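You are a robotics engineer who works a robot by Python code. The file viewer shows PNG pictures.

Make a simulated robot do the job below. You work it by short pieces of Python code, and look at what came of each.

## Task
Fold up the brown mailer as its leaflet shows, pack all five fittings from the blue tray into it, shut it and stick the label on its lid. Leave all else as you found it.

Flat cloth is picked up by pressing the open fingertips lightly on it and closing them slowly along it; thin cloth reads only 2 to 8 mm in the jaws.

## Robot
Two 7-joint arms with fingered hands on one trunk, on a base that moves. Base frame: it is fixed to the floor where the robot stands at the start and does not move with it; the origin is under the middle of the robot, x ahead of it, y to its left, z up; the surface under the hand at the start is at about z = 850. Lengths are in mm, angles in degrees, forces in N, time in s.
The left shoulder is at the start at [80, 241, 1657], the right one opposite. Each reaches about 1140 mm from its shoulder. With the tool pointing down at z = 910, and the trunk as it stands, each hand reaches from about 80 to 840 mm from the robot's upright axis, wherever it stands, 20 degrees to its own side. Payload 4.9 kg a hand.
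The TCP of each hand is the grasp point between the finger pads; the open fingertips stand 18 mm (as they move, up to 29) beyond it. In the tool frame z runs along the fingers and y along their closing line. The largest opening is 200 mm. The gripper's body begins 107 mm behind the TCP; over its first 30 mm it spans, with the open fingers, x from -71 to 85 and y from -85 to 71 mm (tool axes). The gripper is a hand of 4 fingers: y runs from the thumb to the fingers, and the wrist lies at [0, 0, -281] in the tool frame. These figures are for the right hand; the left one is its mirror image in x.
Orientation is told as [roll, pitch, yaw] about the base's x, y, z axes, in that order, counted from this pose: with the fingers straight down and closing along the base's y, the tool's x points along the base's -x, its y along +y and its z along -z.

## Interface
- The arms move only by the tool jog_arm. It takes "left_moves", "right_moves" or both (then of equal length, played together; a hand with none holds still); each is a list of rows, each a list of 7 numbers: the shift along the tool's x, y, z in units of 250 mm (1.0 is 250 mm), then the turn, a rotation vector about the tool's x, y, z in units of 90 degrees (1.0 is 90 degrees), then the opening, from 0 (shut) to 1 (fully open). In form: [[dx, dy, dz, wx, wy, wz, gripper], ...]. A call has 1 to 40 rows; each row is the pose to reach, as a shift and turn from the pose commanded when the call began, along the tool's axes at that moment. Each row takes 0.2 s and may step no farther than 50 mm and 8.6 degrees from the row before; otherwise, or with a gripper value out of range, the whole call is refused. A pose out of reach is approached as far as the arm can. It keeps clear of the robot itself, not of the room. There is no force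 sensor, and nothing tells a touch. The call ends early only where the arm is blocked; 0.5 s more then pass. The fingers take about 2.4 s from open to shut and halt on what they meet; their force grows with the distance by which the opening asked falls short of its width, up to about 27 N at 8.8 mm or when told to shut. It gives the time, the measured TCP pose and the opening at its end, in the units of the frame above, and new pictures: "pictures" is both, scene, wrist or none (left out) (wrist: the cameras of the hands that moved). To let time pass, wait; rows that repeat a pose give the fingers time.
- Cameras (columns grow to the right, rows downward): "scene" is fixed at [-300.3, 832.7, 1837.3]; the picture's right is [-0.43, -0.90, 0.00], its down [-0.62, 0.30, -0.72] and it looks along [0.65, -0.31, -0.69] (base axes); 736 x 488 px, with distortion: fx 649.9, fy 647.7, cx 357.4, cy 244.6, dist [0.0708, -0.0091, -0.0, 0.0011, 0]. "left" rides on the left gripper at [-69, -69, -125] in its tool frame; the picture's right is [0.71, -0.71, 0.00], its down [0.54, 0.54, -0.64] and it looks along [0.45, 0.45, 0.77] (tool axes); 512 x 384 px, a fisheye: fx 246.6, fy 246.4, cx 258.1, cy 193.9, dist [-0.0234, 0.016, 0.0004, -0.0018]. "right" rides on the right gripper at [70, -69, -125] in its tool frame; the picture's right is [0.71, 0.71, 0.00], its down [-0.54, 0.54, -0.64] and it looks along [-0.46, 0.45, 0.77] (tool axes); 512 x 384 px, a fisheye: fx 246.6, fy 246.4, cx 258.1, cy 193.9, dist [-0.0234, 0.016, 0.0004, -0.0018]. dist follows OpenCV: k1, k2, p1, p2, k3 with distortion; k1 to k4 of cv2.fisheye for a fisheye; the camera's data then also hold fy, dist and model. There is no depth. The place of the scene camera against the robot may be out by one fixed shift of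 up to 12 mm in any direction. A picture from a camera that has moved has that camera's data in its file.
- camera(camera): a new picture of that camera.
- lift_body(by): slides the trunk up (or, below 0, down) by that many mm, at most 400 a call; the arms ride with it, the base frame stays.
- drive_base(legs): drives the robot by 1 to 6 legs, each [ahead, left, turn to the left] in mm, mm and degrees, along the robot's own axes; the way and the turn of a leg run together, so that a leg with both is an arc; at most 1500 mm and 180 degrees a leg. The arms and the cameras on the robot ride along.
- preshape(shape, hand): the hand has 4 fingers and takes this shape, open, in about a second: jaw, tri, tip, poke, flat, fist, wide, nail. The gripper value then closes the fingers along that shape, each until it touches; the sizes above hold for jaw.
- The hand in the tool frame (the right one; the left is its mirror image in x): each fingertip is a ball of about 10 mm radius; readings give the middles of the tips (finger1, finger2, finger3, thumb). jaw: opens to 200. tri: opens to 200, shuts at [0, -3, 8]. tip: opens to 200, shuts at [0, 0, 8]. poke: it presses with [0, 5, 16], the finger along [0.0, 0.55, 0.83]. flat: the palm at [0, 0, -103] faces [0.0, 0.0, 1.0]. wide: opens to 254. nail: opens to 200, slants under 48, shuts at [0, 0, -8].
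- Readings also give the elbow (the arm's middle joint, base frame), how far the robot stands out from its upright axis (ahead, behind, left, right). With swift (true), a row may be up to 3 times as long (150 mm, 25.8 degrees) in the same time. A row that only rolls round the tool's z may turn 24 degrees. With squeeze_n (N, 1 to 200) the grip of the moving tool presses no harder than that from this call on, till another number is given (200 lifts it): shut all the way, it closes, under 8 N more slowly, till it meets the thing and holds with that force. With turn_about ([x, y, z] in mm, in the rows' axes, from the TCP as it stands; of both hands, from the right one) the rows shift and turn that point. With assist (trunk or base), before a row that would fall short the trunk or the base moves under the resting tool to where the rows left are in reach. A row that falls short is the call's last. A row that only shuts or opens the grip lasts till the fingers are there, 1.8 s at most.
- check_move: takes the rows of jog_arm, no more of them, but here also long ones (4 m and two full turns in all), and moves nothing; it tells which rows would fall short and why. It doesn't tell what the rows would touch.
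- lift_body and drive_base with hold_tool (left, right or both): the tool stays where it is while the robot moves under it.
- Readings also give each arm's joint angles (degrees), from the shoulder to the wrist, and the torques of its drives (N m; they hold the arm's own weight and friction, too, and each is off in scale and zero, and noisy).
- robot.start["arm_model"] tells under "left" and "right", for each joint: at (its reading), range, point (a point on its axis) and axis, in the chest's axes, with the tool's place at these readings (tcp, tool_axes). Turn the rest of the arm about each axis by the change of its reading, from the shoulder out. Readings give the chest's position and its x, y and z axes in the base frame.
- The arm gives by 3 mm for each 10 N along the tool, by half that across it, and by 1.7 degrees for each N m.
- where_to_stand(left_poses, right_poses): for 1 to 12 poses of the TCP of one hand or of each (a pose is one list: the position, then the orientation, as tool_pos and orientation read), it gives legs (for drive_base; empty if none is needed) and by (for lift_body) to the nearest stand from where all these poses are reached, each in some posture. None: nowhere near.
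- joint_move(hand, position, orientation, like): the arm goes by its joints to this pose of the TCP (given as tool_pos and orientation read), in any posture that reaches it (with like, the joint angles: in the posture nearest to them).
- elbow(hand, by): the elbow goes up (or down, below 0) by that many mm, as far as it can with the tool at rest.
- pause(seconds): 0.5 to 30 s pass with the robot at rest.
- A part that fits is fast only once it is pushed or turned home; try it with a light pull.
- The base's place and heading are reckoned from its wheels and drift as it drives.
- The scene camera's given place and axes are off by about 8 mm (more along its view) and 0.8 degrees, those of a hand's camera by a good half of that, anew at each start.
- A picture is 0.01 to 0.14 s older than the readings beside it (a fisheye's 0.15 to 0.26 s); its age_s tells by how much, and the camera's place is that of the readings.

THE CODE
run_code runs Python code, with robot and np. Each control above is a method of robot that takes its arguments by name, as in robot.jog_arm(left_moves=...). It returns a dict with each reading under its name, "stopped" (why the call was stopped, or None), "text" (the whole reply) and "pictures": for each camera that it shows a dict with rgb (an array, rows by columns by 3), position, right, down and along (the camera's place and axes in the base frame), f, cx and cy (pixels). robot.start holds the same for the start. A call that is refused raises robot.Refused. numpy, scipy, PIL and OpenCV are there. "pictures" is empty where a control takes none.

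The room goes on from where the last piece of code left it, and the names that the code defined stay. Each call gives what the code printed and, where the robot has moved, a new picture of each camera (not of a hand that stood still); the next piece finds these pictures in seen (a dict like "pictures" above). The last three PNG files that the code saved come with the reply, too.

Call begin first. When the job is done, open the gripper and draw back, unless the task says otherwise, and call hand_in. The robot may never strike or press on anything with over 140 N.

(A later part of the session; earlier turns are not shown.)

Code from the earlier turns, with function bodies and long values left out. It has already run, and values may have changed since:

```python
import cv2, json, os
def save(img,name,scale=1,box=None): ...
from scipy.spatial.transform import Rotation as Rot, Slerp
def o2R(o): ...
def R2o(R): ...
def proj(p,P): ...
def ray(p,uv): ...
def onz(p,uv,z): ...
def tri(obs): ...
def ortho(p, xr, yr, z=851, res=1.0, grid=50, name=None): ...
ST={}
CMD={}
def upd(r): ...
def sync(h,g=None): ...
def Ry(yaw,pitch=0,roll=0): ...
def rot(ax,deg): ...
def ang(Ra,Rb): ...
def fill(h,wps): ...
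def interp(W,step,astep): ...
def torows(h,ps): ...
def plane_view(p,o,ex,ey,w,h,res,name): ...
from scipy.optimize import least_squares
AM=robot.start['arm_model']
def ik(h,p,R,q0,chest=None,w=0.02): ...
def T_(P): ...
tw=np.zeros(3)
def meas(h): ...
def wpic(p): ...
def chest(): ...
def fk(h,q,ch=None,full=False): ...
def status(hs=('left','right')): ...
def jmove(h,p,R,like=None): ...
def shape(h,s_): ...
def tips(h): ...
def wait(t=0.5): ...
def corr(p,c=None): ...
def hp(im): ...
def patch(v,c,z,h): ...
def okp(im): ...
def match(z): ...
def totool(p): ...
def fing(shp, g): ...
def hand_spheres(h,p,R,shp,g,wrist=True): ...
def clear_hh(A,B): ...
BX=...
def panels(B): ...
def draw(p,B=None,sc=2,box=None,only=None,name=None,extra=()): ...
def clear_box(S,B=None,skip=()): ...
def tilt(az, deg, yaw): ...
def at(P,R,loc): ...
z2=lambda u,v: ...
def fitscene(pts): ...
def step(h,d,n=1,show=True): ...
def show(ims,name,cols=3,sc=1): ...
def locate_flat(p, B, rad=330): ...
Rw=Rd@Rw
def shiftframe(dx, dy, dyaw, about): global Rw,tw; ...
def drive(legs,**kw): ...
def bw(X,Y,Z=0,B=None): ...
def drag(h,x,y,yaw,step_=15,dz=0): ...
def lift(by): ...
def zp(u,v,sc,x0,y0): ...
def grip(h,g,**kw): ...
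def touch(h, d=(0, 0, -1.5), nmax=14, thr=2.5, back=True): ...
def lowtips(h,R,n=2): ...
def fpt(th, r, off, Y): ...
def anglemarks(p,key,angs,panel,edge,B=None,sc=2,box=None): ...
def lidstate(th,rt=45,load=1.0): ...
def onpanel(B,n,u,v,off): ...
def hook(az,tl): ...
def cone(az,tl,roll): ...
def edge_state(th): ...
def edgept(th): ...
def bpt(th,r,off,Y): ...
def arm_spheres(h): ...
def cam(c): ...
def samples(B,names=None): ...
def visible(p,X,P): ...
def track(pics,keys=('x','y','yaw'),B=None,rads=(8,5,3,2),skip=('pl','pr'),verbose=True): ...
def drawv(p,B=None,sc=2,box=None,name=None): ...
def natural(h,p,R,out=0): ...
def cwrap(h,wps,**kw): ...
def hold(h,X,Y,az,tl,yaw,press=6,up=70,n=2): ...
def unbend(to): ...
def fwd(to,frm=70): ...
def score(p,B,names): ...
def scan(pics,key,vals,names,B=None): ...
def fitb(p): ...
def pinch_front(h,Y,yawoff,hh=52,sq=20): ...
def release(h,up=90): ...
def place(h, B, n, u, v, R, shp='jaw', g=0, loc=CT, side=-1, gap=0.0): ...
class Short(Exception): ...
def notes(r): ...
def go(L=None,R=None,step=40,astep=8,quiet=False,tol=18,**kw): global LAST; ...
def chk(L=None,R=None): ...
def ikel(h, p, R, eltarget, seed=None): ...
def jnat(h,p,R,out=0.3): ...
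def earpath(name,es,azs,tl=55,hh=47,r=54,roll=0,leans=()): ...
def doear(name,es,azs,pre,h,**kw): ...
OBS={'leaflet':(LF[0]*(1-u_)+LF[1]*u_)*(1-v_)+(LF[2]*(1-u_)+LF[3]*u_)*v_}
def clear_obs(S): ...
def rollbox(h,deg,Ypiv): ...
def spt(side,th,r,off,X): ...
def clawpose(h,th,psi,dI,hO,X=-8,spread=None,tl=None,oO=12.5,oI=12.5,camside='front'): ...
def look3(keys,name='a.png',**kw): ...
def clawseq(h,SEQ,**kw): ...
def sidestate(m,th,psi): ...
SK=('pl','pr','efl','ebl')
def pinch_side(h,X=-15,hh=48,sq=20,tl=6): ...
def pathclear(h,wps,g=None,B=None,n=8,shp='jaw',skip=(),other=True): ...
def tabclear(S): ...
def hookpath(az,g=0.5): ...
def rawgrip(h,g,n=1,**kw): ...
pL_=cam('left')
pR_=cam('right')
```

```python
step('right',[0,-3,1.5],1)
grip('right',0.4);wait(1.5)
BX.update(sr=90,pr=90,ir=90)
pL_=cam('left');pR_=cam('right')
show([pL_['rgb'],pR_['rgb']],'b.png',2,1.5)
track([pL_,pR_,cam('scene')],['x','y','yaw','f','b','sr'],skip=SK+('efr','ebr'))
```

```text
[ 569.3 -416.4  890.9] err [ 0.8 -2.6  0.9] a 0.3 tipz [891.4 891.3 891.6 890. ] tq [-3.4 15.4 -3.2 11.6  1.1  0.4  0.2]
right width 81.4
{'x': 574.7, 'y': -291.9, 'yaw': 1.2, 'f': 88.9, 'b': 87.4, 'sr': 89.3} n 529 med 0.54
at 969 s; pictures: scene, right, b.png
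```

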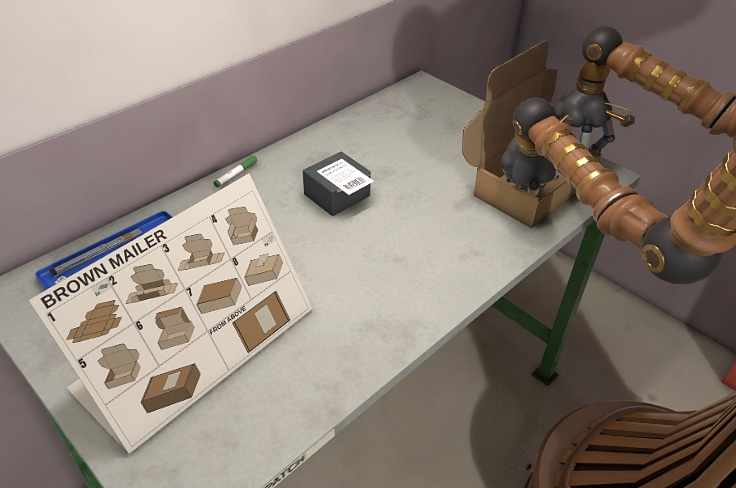

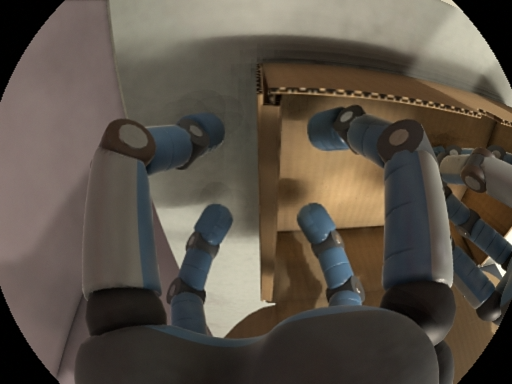

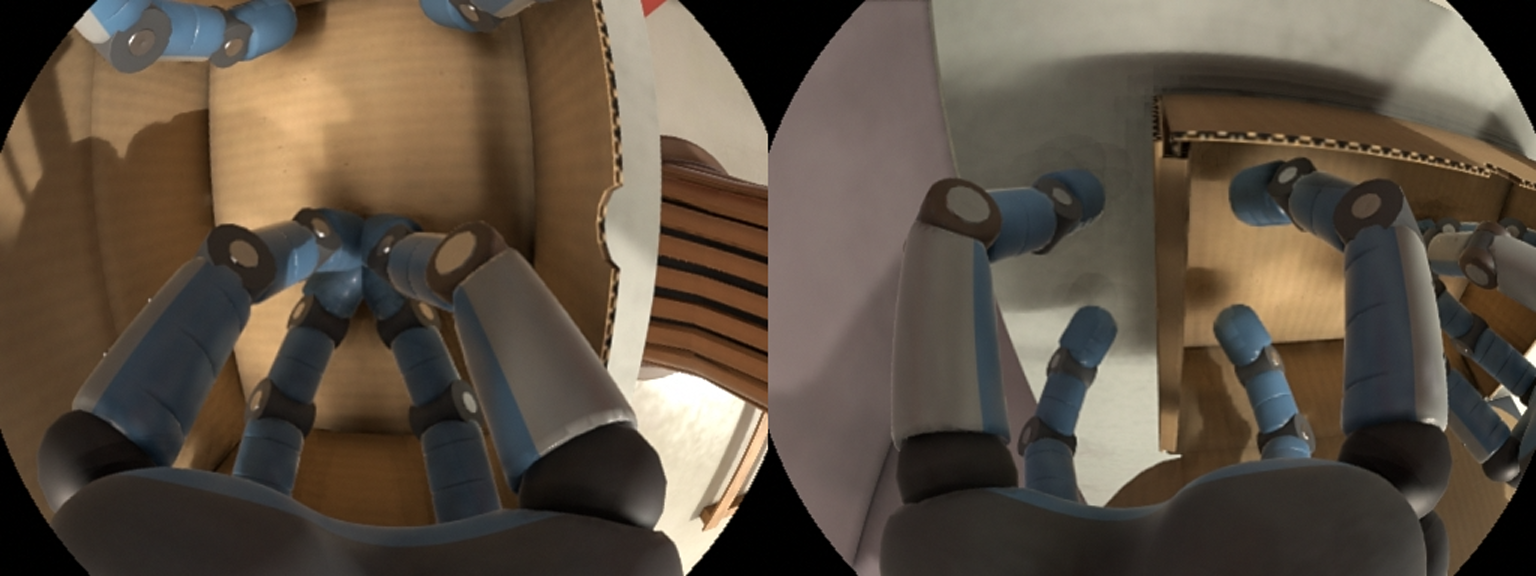

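```python
pL,RL,_=CMD['left']
cwrap('left',[(pL+[0,0,30],RL)],step=10,quiet=True)
R2=tilt(100,42,-48)
W=[(pL+[0,10,80],RL),(pL+[0,40,130],R2)]
pathclear('left',W);
cwrap('left',W,step=20);wait(1)
pL_=cam('left');show([pL_['rgb']],'b.png',1,2.5)
```

```text
[ 570. -256.  944.] {'il': 17.2, 'pl': 18.2} other 33 zmin 880 obs 286
[ 570. -226.  994.] {} other 69 zmin 929 obs 272
left pos [ 569.  -227.1  995.2] ori [-25.6 -34.5 -39.9] w 0.0 err [-1.2 -0.8  0.8] aerr 0.1 J [-38   4  26 102  36 -88  59] elb [ 136.   44. 1128.]
at 973 s; pictures: scene, left, b.png
```

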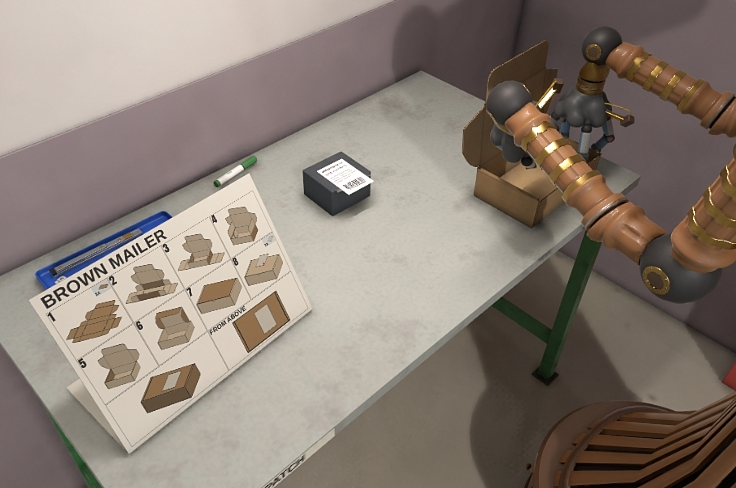

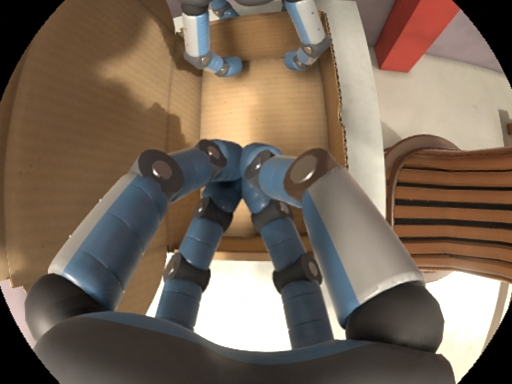

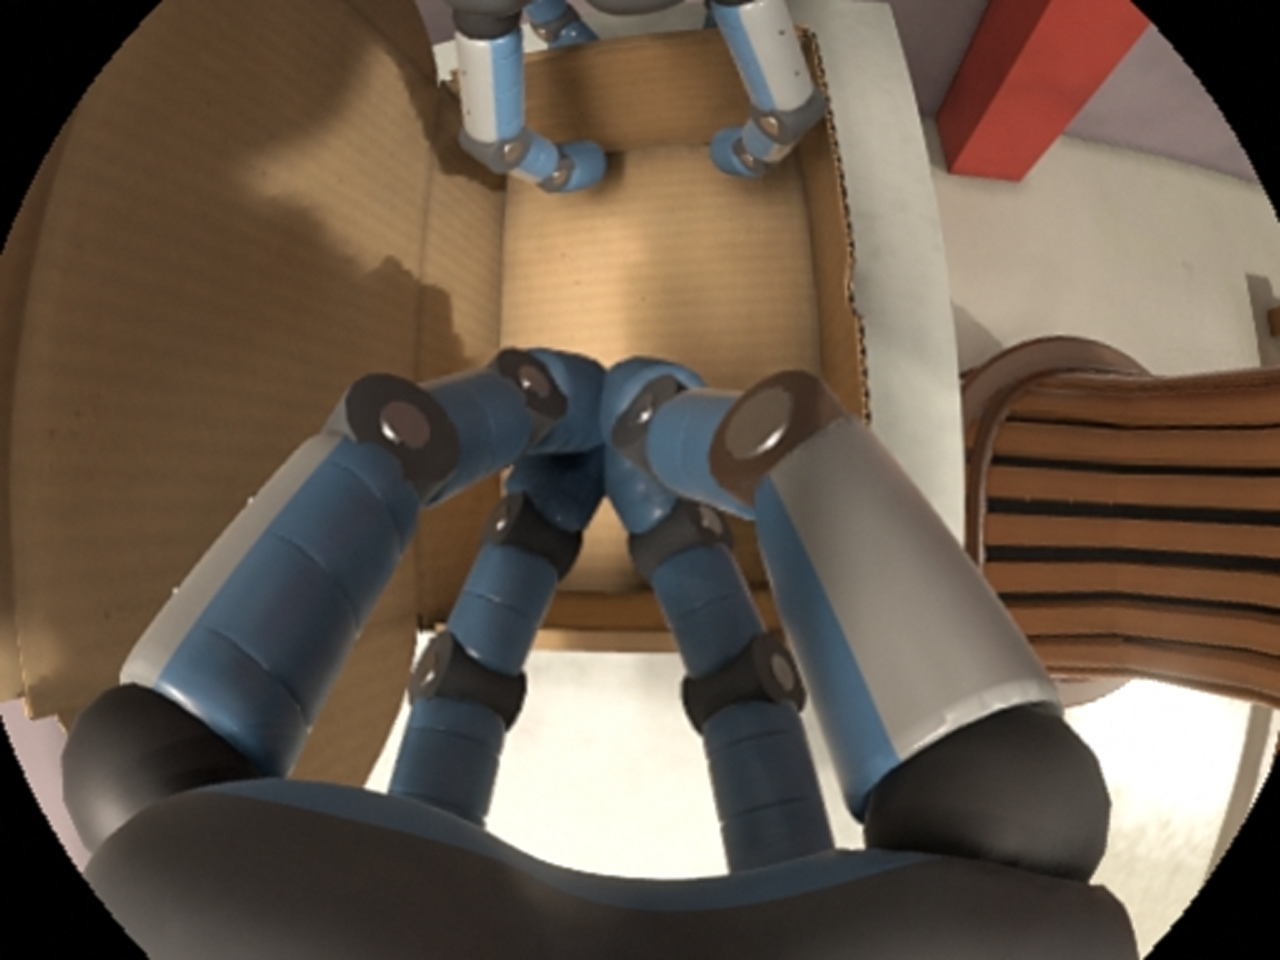

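```python
RLp=tilt(110,15,-60)
W=[(CMD['left'][0]+[-20,60,60],),(np.array([470,130,1130.]),RLp)]
pathclear('left',W)
if chk(L=W):
    cwrap('left',W,step=35)
grip('right',0.0,squeeze_n=18);print(ST['right_fingertips'])
_=look3(['x','y','yaw'],skip=SK+('efr','ebr'))
drag('right',560,-150,0);wait(0.5)
_=look3(['x','y','yaw'],skip=SK+('efr','ebr'))
```

```text
[ 550. -166. 1054.] {} other 105 zmin 980 obs 274
[ 470.  130. 1130.] {} other 197 zmin 1042 obs 286
every row is in reach
left pos [ 467.   129.9 1129.9] ori [ -2.9 -15.  -59.9] w 0.0 err [-3.  -0.1 -0.1] aerr 0.4 J [ 90  53 -99 132  63 -95  71] elb [ 111.  424. 1298.]
right width 21.9
[[16.6, 2.0, 5.8], [1.4, 14.7, 4.7], [-12.2, -3.5, 5.3], [-0.4, -14.9, 5.0]]
{'x': 574.1, 'y': -291.4, 'yaw': 0.3} n 304 med 0.5
right pos [ 552.7 -272.7  892.6] ori [  0.5   0.5 -44.4] w 21.2 err [-1.9  2.3  1.7] aerr 0.3 J [  34   10  -55   96    9 -100  -23] elb [ 167. -436. 1135.]
{'x': 559.2, 'y': -147.6, 'yaw': -0.0} n 502 med 0.48
at 990 s; pictures: scene, right, left, a.png
```

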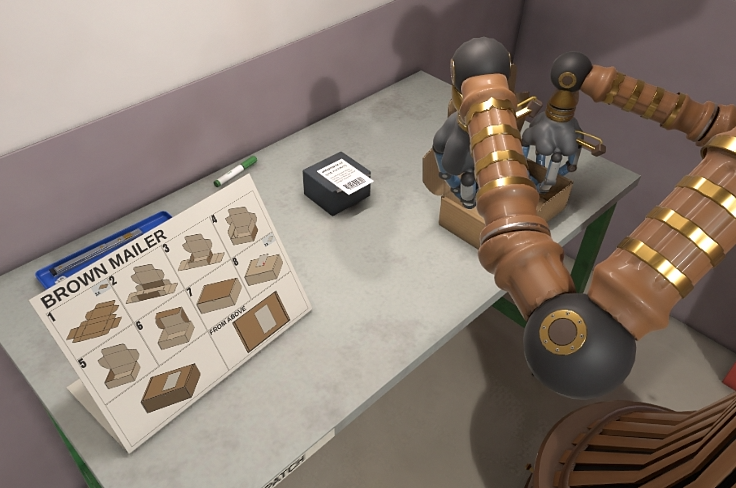

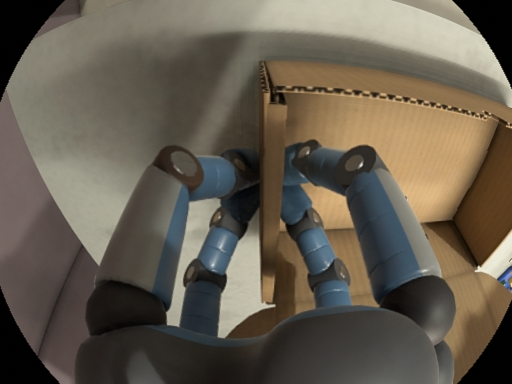

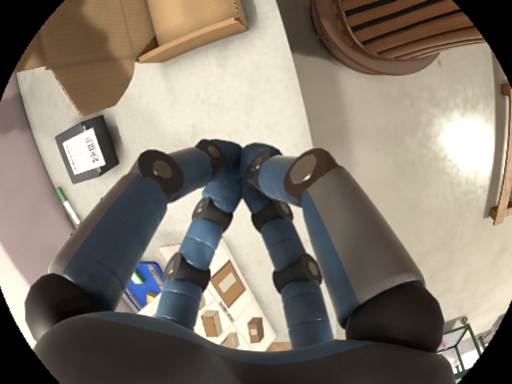

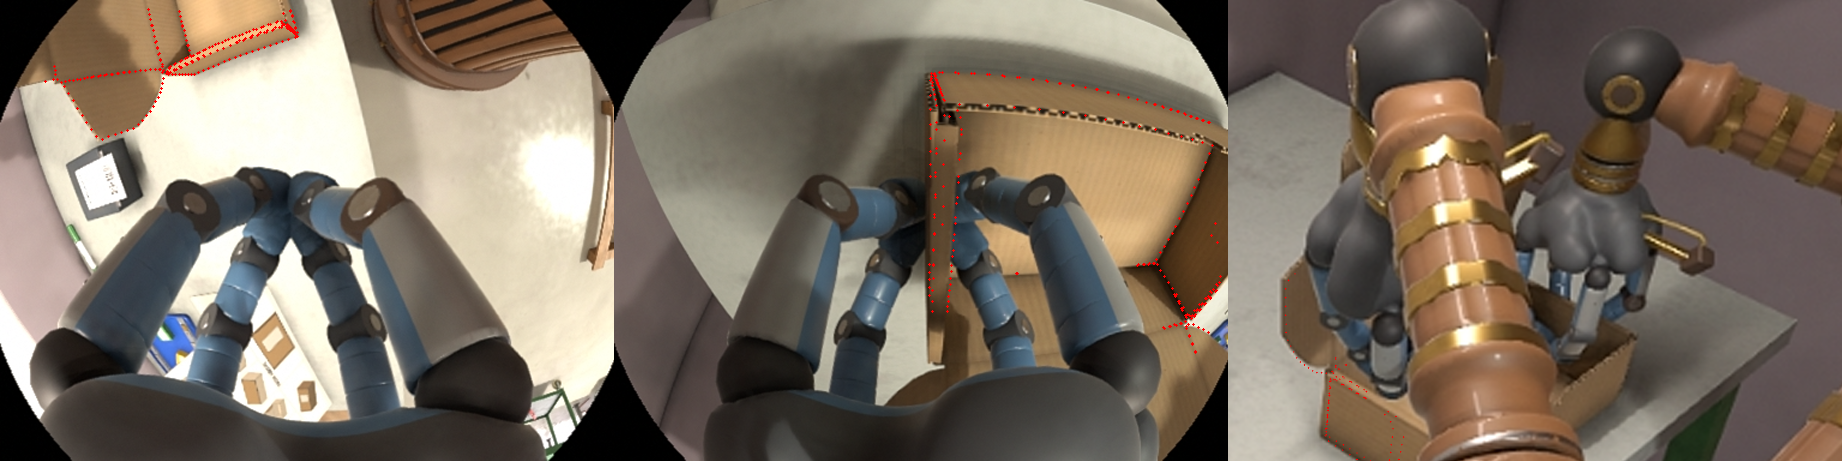

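```python
grip('right',0.35,squeeze_n=200)
W=[(CMD['right'][0]+[0,0,90],),(CMD['right'][0]+[-70,-40,170],),(np.array([330,-480,1200.]),Ry(-45))]
pathclear('right',W)
if chk(R=W): cwrap('right',W,step=35)
print({k:(v.min(0).round(),v.max(0).round()) for k,v in OBS.items()})
print([(j['range']) for j in robot.start['arm_model']['left']['joints']] if 'joints' in robot.start['arm_model']['left'] else robot.start['arm_model']['left'])
```

```text
right width 68.8
[ 555. -275.  981.] {'ir': 11.0, 'f': 16.5, 'ebr': 16.7, 'efr': 18.4, 'sr': 18.2, 'pr': 14.0} other 294 zmin 884 obs 310
[ 485. -315. 1061.] {} other 295 zmin 972 obs 338
[ 330. -480. 1200.] {} other 317 zmin 1060 obs 459
right hand would fall short: row 3 (row 3: joint 4 at its end (1 is at the shoulder); short by 63.0 mm and 0.0 degrees; the last pose is in reach with the trunk moved by 100.0 mm; with assist the robot looks for a place from which the rows are in reach)
{'leaflet': (array([629., 362., 850.]), array([ 793.,  791., 1125.])), 'disp': (array([798.,  19., 860.]), array([941., 137., 923.]))}
{'at': [0.03, 12.64, 5.49, 101.53, -1.29, -113.92, 84.08], 'range': [[-107.0, 107.0], [-66.0, 124.0], [-147.0, 147.0], [2.0, 147.0], [-164.0, 164.0], [-115.0, 115.0], [-172.0, 172.0]], 'point': [[72.6, 241.0, 110.8], [73.0, 241.0, 0.5], [102.9, 241.0, -130.3], [212.9, 245.0, -426.3], [349.7, 258.2, -409.6], [604.0, 284.7, -293.9], [604.6, 284.7, -363.9]], 'axis': [[-0.0042, 0.0, 1.0], [0.0005, -1.0, 0.0], [-0.2229, -0.0001, 0.9748], [0.0938, -0.9954, 0.0213], [-0.9062, -0.0942, -0.4122], [0.1031, -0.9947, 0.0007], [-0.0074, 0.0, 1.0]], 'slides': [False, False, False, False, False, False, False], 'tcp': [606.1, 284.7, -574.6], 'tool_axes': [[-1.0, 0.0, -0.0074], [0.0, 1.0, 0.0], [0.0074, 0.0, -1.0]]}
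at 991 s; pictures: scene, right
```

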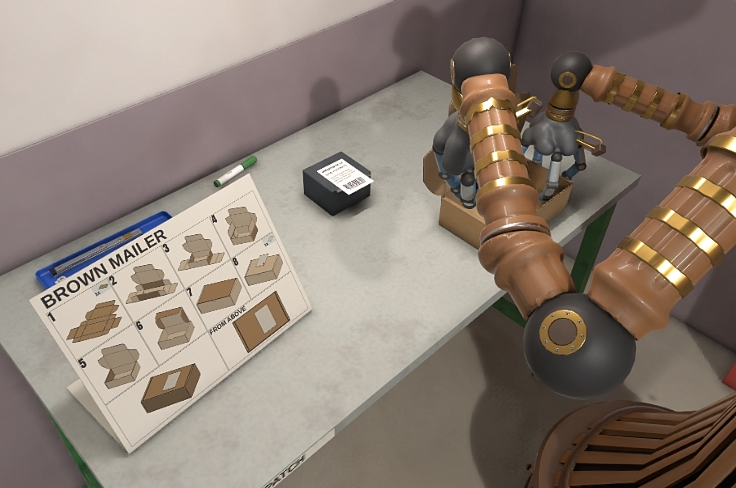

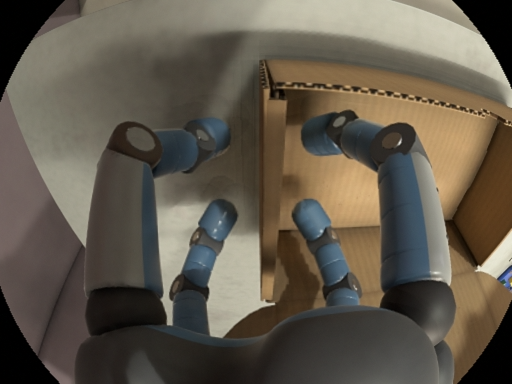

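```python
W=[(CMD['right'][0]+[0,0,90],),(CMD['right'][0]+[-70,-40,160],),(np.array([380,-470,1060.]),Ry(-45))]
if chk(R=W): cwrap('right',W,step=35)
def chest_at(x,y,hd,z):
    Rc=rot([0,0,1],hd);return np.array([x,y,z],float)+Rc@np.array([8,0,0.]),Rc
c0=chest();x_,y_,hd_=ST['robot x, y, heading'];print(c0[0],(Rw@np.array([x_,y_,0])+tw))
def armsph(h,q,ch):
    p,R,pts=fk(h,q,ch,True)
    return np.vstack([np.c_[np.linspace(pts[5],pts[3],14),np.full(14,58)],np.c_[np.linspace(pts[3],pts[1],10),np.full(10,75)]])
def ikup(h,p,R,ch,el=np.array([-0.3,0.8,-0.3])):
    lo,hi=np.array(AM[h]['range']).T;best=None;p=np.array(p,float)
    for q0 in [[j1,20,-30,60,30,-70,j7] for j7 in(-90,0,90) for j1 in(10,70)]:
        def f(q):
            a,B,pts=fk(h,q,ch,True);ax=pts[5]-pts[1];ax/=np.linalg.norm(ax);e=pts[3]-pts[1];e-=ax*(e@ax);e/=np.linalg.norm(e)+1e-9
            return np.r_[a-p,Rot.from_matrix(B.T@R).as_rotvec()*300,3*(e-el),0.01*q[[0,2]]]
        s_=least_squares(f,np.clip(q0,lo+5,hi-5),bounds=(lo+4,hi-4),max_nfev=60)
        if best is None or s_.cost<best[0]: best=(s_.cost,s_.x.round(),np.linalg.norm(s_.fun[:6]).round(1))
    return best[1],best[2]
for st in [(90,380,-55,1540),(90,420,-60,1500)]:
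    ch=chest_at(*st);print(st)
    for p,yw in [((1083,574,865),-90),((907,513,865),-90),((1009,659,870),0),((988,586,880),-45),((610,-148,865),-90),((560,-148,1000),-90),((900,500,1200),-90),((520,200,1200),-90)]:
        q,e=ikup('left',p,Ry(yw),ch);S=armsph('left',q,ch);print(p,q,e,clear_obs(S),fk('left',q,ch,True)[2][3].round())
```

```text
every row is in reach
right pos [ 378.2 -468.8 1062.3] ori [  0.   0. -45.] w 68.8 err [-1.8  1.2  2.3] aerr 0.0 J [  89   60 -118  138   50  -95    9] elb [ 104. -786. 1331.]
[  -9.69982949 -167.1793887  1572.6       ] [ -13.1274953 -166.0788856    0.       ]
(90, 380, -55, 1540)
(1083, 574, 865) [ 78.  58. -72.  27.  59. -69.   4.] 0.0 {'leaflet': 86, 'disp': 452} [ 705.  566. 1315.]
(907, 513, 865) [103.  24. -59.  83.  21. -96.  11.] 0.0 {'leaflet': -40, 'disp': 379} [ 496.  576. 1141.]
(1009, 659, 870) [101.  53. -80.  53.  54. -75.  98.] 0.1 {'leaflet': 38, 'disp': 516} [ 615.  683. 1277.]
(988, 586, 880) [103.  49. -81.  66.  49. -81.  63.] 0.0 {'leaflet': 24, 'disp': 449} [ 594.  677. 1252.]
(610, -148, 865) [ -5.  28.  -8.  65.   4. -93.  68.] 0.0 {'leaflet': 273, 'disp': 274} [ 453.  234. 1166.]
(560, -148, 1000) [   4.   29.  -27.   85.   14. -111.   80.] 0.0 {'leaflet': 250, 'disp': 349} [ 477.  245. 1168.]
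(900, 500, 1200) [  10.   63.   75.  108.  -67. -111.  -56.] 0.0 {'leaflet': 228, 'disp': 383} [ 648.  194. 1349.]
(520, 200, 1200) [  70.   64.  -91.  143.   77. -111.  126.] 25.2 {'leaflet': 151, 'disp': 501} [ 733.  515. 1345.]
(90, 420, -60, 1500)
(1083, 574, 865) [ 90.  57. -75.  43.  57. -76.  13.] 0.0 {'leaflet': 49, 'disp': 449} [ 690.  625. 1266.]
(907, 513, 865) [ 103.   22.  -51.   89.   17. -103.   10.] 0.0 {'leaflet': -49, 'disp': 386} [ 502.  576. 1096.]
(1009, 659, 870) [103.  42. -55.  62.  33. -90.  93.] 0.0 {'leaflet': -16, 'disp': 513} [ 595.  660. 1184.]
(988, 586, 880) [103.  38. -57.  73.  31. -95.  56.] 0.0 {'leaflet': -18, 'disp': 457} [ 578.  643. 1162.]
(610, -148, 865) [ -3.  30.  -6.  67.   3. -97.  68.] 0.0 {'leaflet': 258, 'disp': 273} [ 454.  236. 1135.]
(560, -148, 1000) [ -40.   38.   45.   85.  -28. -111.   50.] 0.0 {'leaflet': 409, 'disp': 406} [ 317.  170. 1167.]
(900, 500, 1200) [  13.   68.   75.  110.  -73. -111.  -57.] 0.0 {'leaflet': 224, 'disp': 376} [ 654.  191. 1345.]
(520, 200, 1200) [  70.   69.  -84.  143.   84. -111.  132.] 19.9 {'leaflet': 147, 'disp': 489} [ 759.  502. 1345.]
at 995 s; pictures: scene, right
```

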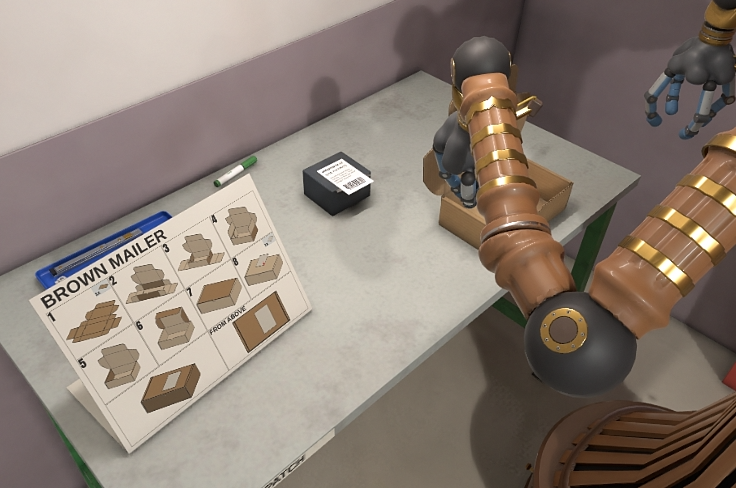

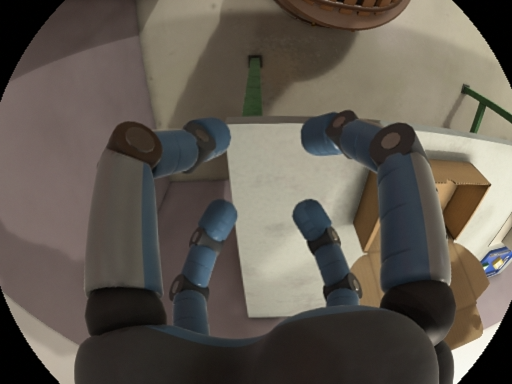

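```python
lift(140);status()
drive([[0,350,0]])
status()
drive([[60,196,0],[0,0,-55]])
status()
print({h:clear_obs(arm_spheres(h)) for h in CMD},ST['stands out'])
```

```text
left pos [ 467.7  129.4 1267.6] ori [ -2.9 -14.9 -59.8] w 0.0 err [0. 0. 0.] aerr 0.0 J [ 90  53 -99 132  64 -95  71] elb [ 111.  426. 1435.]
right pos [ 376.8 -469.8 1202.8] ori [ -0.1  -0.1 -45. ] w 68.8 err [0. 0. 0.] aerr 0.0 J [  89   60 -118  138   50  -95    9] elb [ 105. -786. 1474.]
None
base [-16. 179.   0.] 1.0
left pos [ 462.2  484.2 1268.5] ori [ -2.8 -15.  -58.8] w 0.0 err [0. 0. 0.] aerr 0.0 J [ 90  53 -99 132  64 -95  71] elb [  96.  771. 1434.]
right pos [ 383.2 -117.9 1203.2] ori [ -0.1  -0.1 -44. ] w 68.8 err [0. 0. 0.] aerr 0.0 J [  89   60 -118  138   50  -95    9] elb [ 118. -438. 1473.]
None
base [ 46. 375.   0.] -53.0
left pos [ 569.   165.5 1268.4] ori [  -2.8  -14.9 -112.7] w 0.0 err [0. 0. 0.] aerr 0.0 J [ 90  53 -99 132  64 -95  71] elb [ 590.  628. 1433.]
right pos [  38.2 -122.3 1202.3] ori [ -0.1  -0.1 -97.9] w 68.8 err [0. 0. 0.] aerr 0.0 J [  89   60 -118  138   50  -95    9] elb [-379.  -96. 1468.]
{'left': {'leaflet': 287, 'disp': 395}, 'right': {'leaflet': 813, 'disp': 764}} [541.0, 300.0, 687.0, 708.0]
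at 1006 s; pictures: scene, right, left
```

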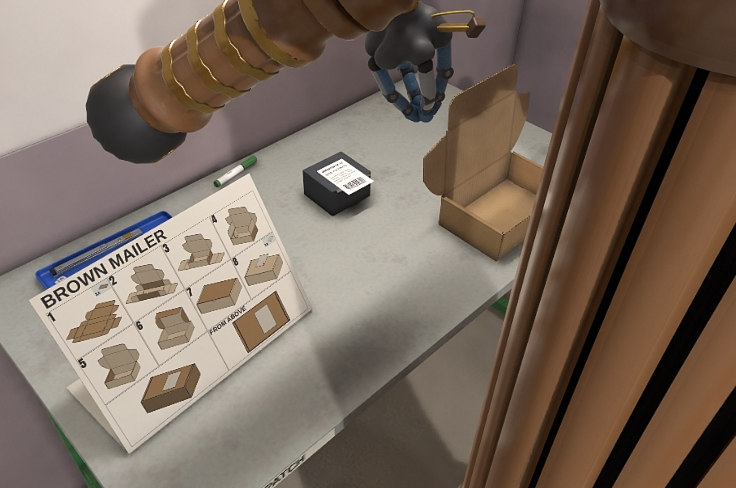

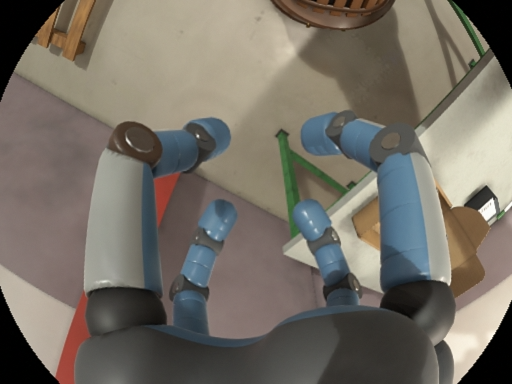

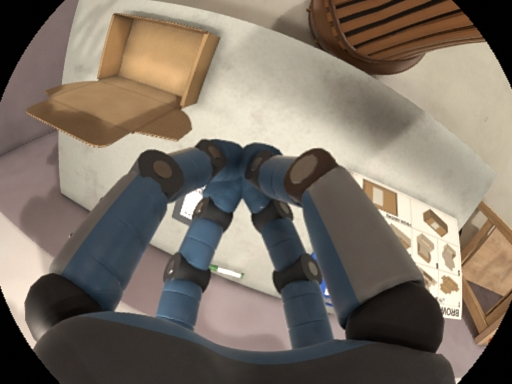

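```python
drive([[21,36,0]])
SKA=('pl','pr','efl','ebl','efr','ebr')
sc=cam('scene');pl_=cam('left')
print({k:round(v,1) for k,v in BX.items()})
Bs=dict(BX);track([sc],['x','y','yaw'],B=Bs,rads=(3,2),skip=SKA)
Bw=dict(BX);track([pl_],['x','y','yaw'],B=Bw,rads=(10,8,5,3,2),skip=SKA)
track([pl_],['x','y','yaw','lid','dl','dr','t'],B=Bw,rads=(3,2),skip=SKA)
show([drawv(pl_,Bw,3,box=(0,0,256,192)),cv2.resize(drawv(sc,Bs,4,box=(380,55,640,250)),(768,576))],'a.png',2)
```

```text
None
base [ 82. 378.   0.] -52.9
{'x': 559.2, 'y': -147.6, 'z': 851.5, 'yaw': -0.0, 'f': 88.9, 'b': 87.4, 'efl': 90, 'efr': 91.2, 'ebl': 90, 'ebr': 93.5, 'sl': 89.3, 'sr': 89.3, 'pl': 90, 'pr': 90, 'il': 90, 'ir': 90, 'lid': -4.0, 'dl': 0, 'dr': -2.9, 't': 0.0}
{'x': 560.6, 'y': -147.1, 'yaw': -0.6} n 529 med 0.55
{'x': 558.1, 'y': -149.0, 'yaw': 0.1} n 490 med 0.37
{'x': 559.2, 'y': -148.9, 'yaw': 0.2, 'lid': -3.2, 'dl': -1.9, 'dr': -8.3, 't': -0.7} n 495 med 0.4
at 1008 s; pictures: scene, right, left, a.png
```

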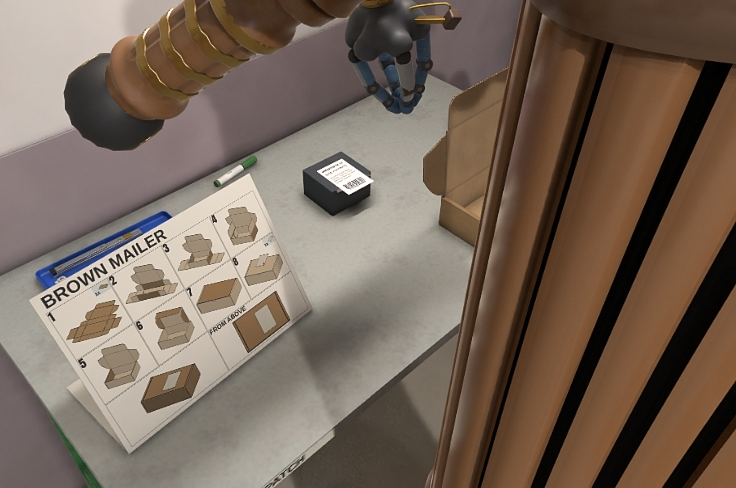

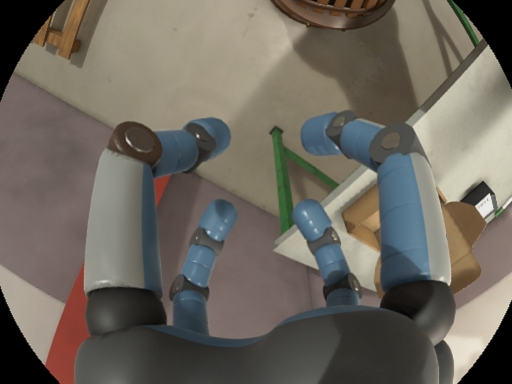

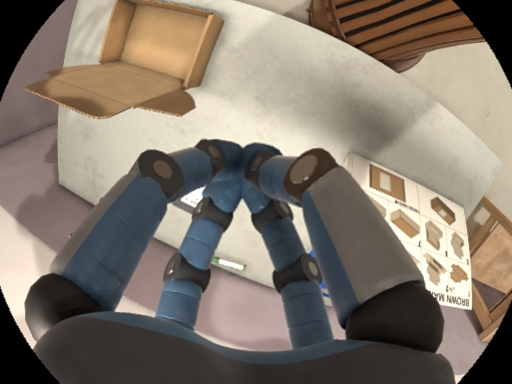

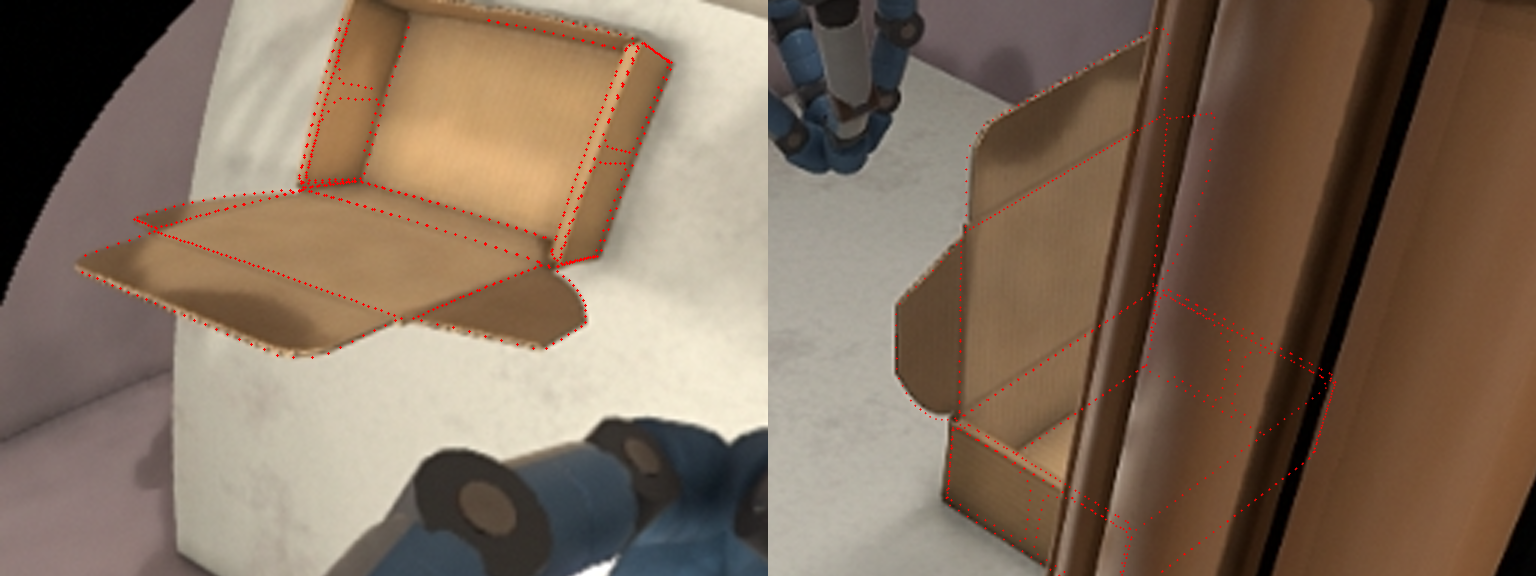

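```python
BX.update(x=559.2,y=-148.5,yaw=0.1,dr=-6,lid=-3.4,dl=-1)
from scipy.spatial.transform import Rotation as Ro
def mgo(h,wps,seg=70,lim=20,step=35,**kw):
    # monitored move: checks the whole arm against leaflet, dispenser and box after each piece
    mn=1e9
    for w in wps:
        p0,R0,g0=CMD[h];p1=np.array(w[0],float);R1=w[1] if len(w)>1 and w[1] is not None else R0;g1=w[2] if len(w)>2 else g0
        rv=Ro.from_matrix(R0.T@R1).as_rotvec();n=int(max(1,np.ceil(np.linalg.norm(p1-p0)/seg),np.ceil(np.degrees(np.linalg.norm(rv))/25)))
        for t in np.linspace(0,1,n+1)[1:]:
            cwrap(h,[(p0+(p1-p0)*t,R0@Ro.from_rotvec(rv*t).as_matrix(),g1)],quiet=True,step=step,**kw)
            S=arm_spheres(h);c=min(clear_obs(S).values());cb=min(list(clear_box(S[-22:]).values())+[99]);mn=min(mn,c)
            if c<lim or cb<10: status([h]);raise Short('clearance %s %s'%(c,cb))
    status([h]);print('min clearance',mn)
W=[(np.array([800,230,1230.]),Ry(-90),1.0),(np.array([950,380,1150.]),Ry(-50),1.0)]
if chk(L=W):
    mgo('left',W);grip('left',1.0);wait(0.5);T1=cam('left');show([T1['rgb']],'a.png',1,2)
```

```text
every row is in reach
left pos [ 954.1  380.  1148.4] ori [ -0.1  -0.2 -49.9] w 199.0 err [ 4.1 -0.  -1.6] aerr 0.2 J [ 91  55 -86  85  55 -90  86] elb [ 634.  655. 1456.]
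min clearance 63
left width 199.0
at 1015 s; pictures: scene, left, a.png
```

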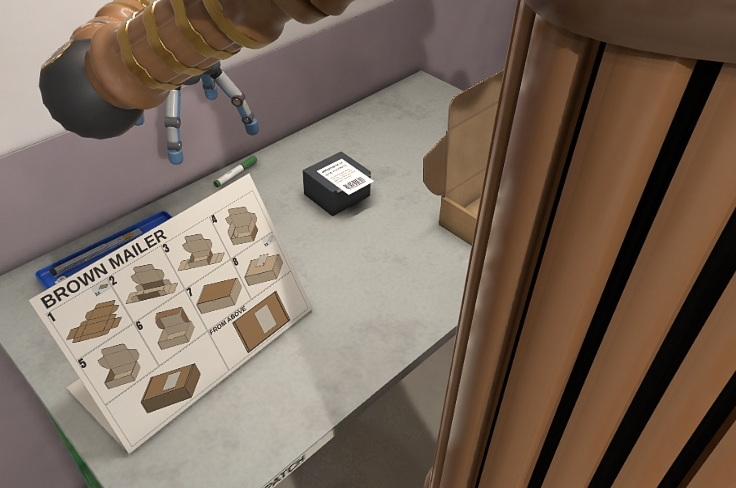

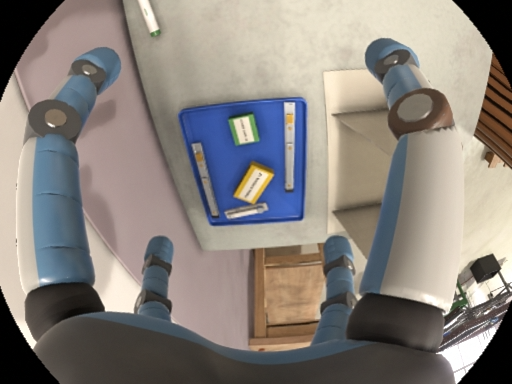

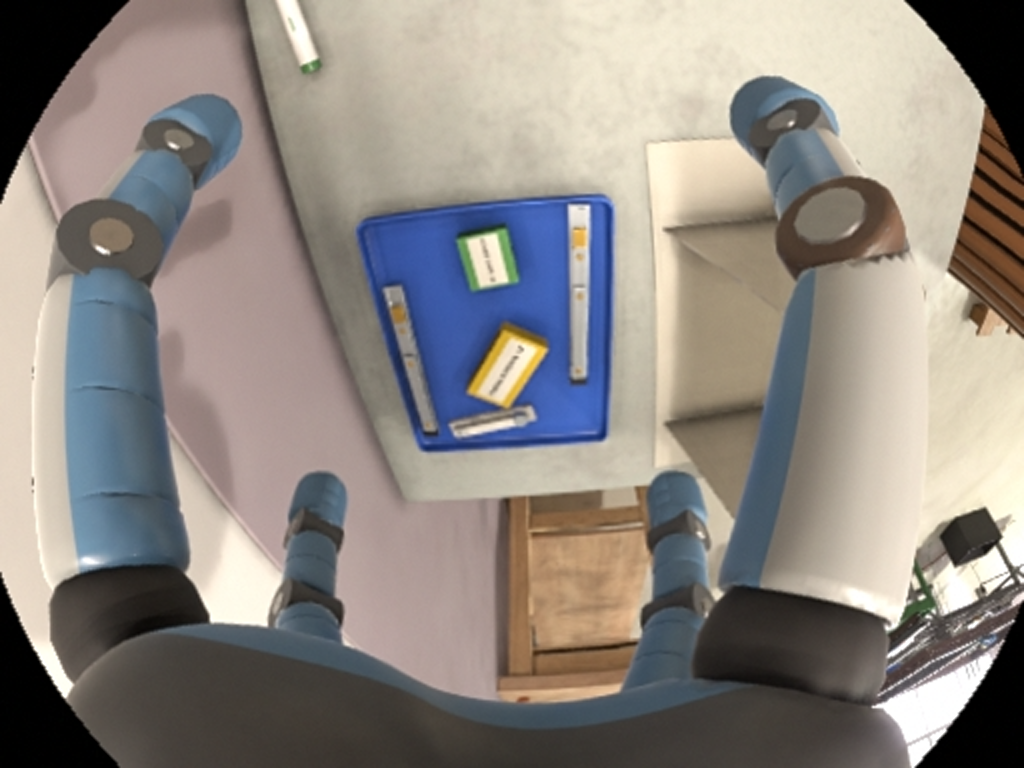

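```python
W=[(np.array([985,440,1030.]),Ry(-45),1.0)]
if chk(L=W):
    mgo('left',W);wait(0.7);T2=cam('left')
W=[(np.array([985,600,1020.]),Ry(-45),1.0)]
if chk(L=W):
    mgo('left',W);wait(0.7);T3=cam('left')
show([T2['rgb'],T3['rgb']],'a.png',2,1.8)
show([ortho(T,(850,1150),(380,740),z=862,res=0.5) for T in (T2,T3)],'b.png',2)
```

```text
every row is in reach
left pos [ 984.3  440.  1028.5] ori [  0.1  -0.1 -44.8] w 199.0 err [-0.7  0.  -1.5] aerr 0.2 J [ 88  51 -87  65  52 -76  78] elb [ 631.  624. 1431.]
min clearance 91
every row is in reach
left pos [ 986.2  604.  1020.6] ori [ -0.1  -0.1 -44.9] w 199.0 err [1.2 4.  0.6] aerr 0.2 J [ 99  52 -87  59  55 -74  62] elb [ 598.  688. 1438.]
min clearance 125
at 1021 s; pictures: scene, left, a.png, b.png
```

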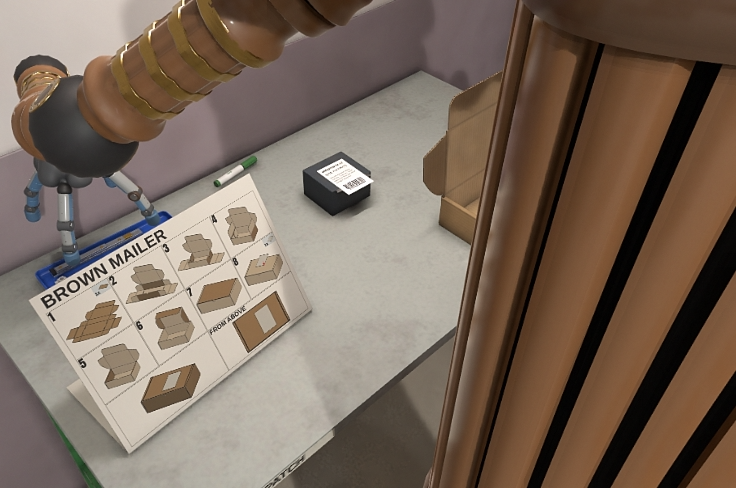

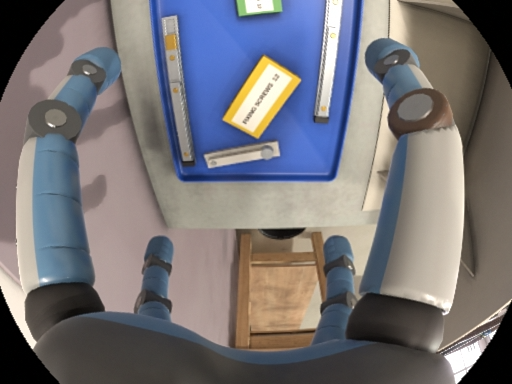

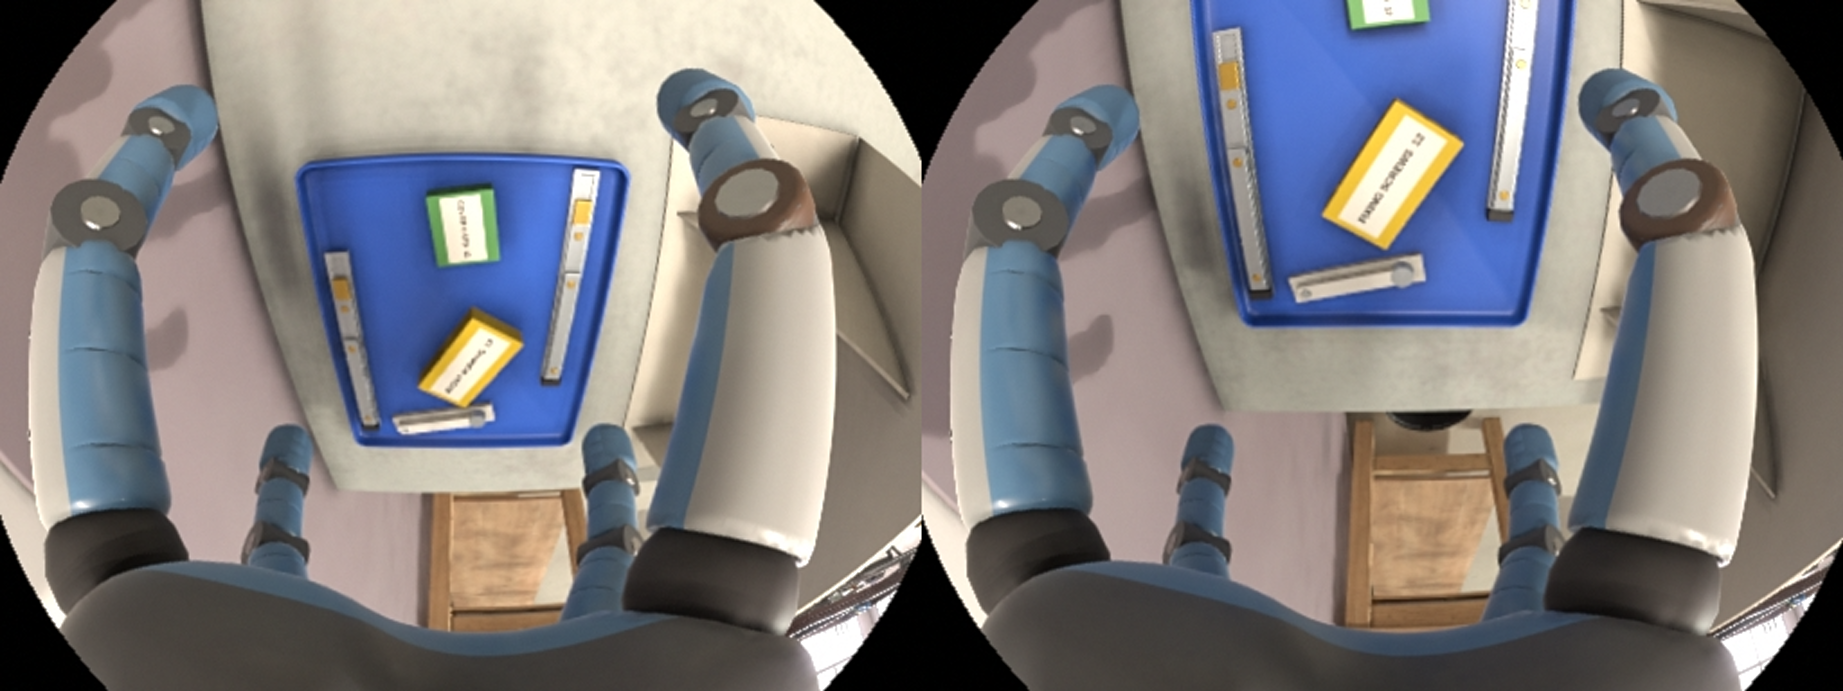

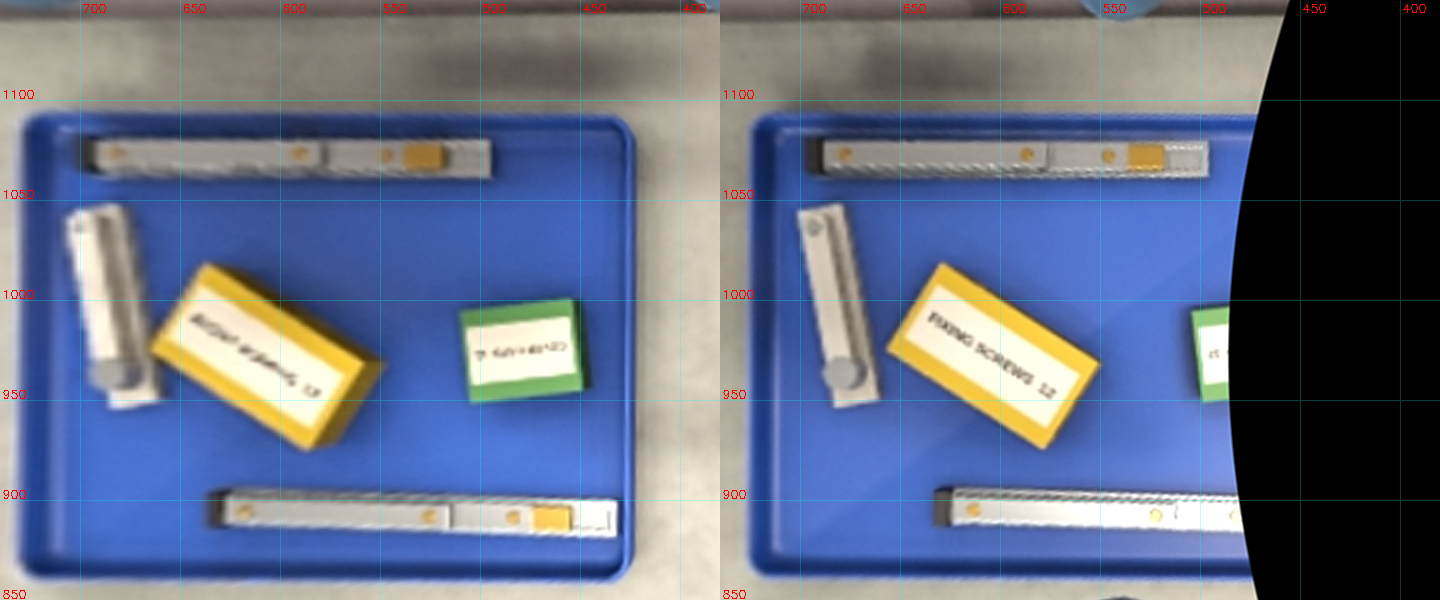

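```python
W=[(np.array([985,570,1010.]),Ry(-135),1.0)]
if chk(L=W):
    mgo('left',W);wait(0.7);T4=cam('left')
show([T4['rgb']],'a.png',1,2.2)
show([ortho(T,(850,1150),(400,740),z=862,res=0.4,grid=0) for T in (T2,T4)],'b.png',2)
show([ortho(T,(850,1150),(400,740),z=862,res=0.4,grid=0) for T in (T3,T1)],'c.png',2)
```

```text
every row is in reach
left pos [ 990.4  571.6 1008.1] ori [ 2.00e-01  1.00e-01 -1.35e+02] w 199.0 err [ 5.4  1.6 -1.9] aerr 0.2 J [ 96  57 -97  58  64 -67 -23] elb [ 624.  684. 1463.]
min clearance 85
at 1026 s; pictures: scene, left, a.png, b.png, c.png
```

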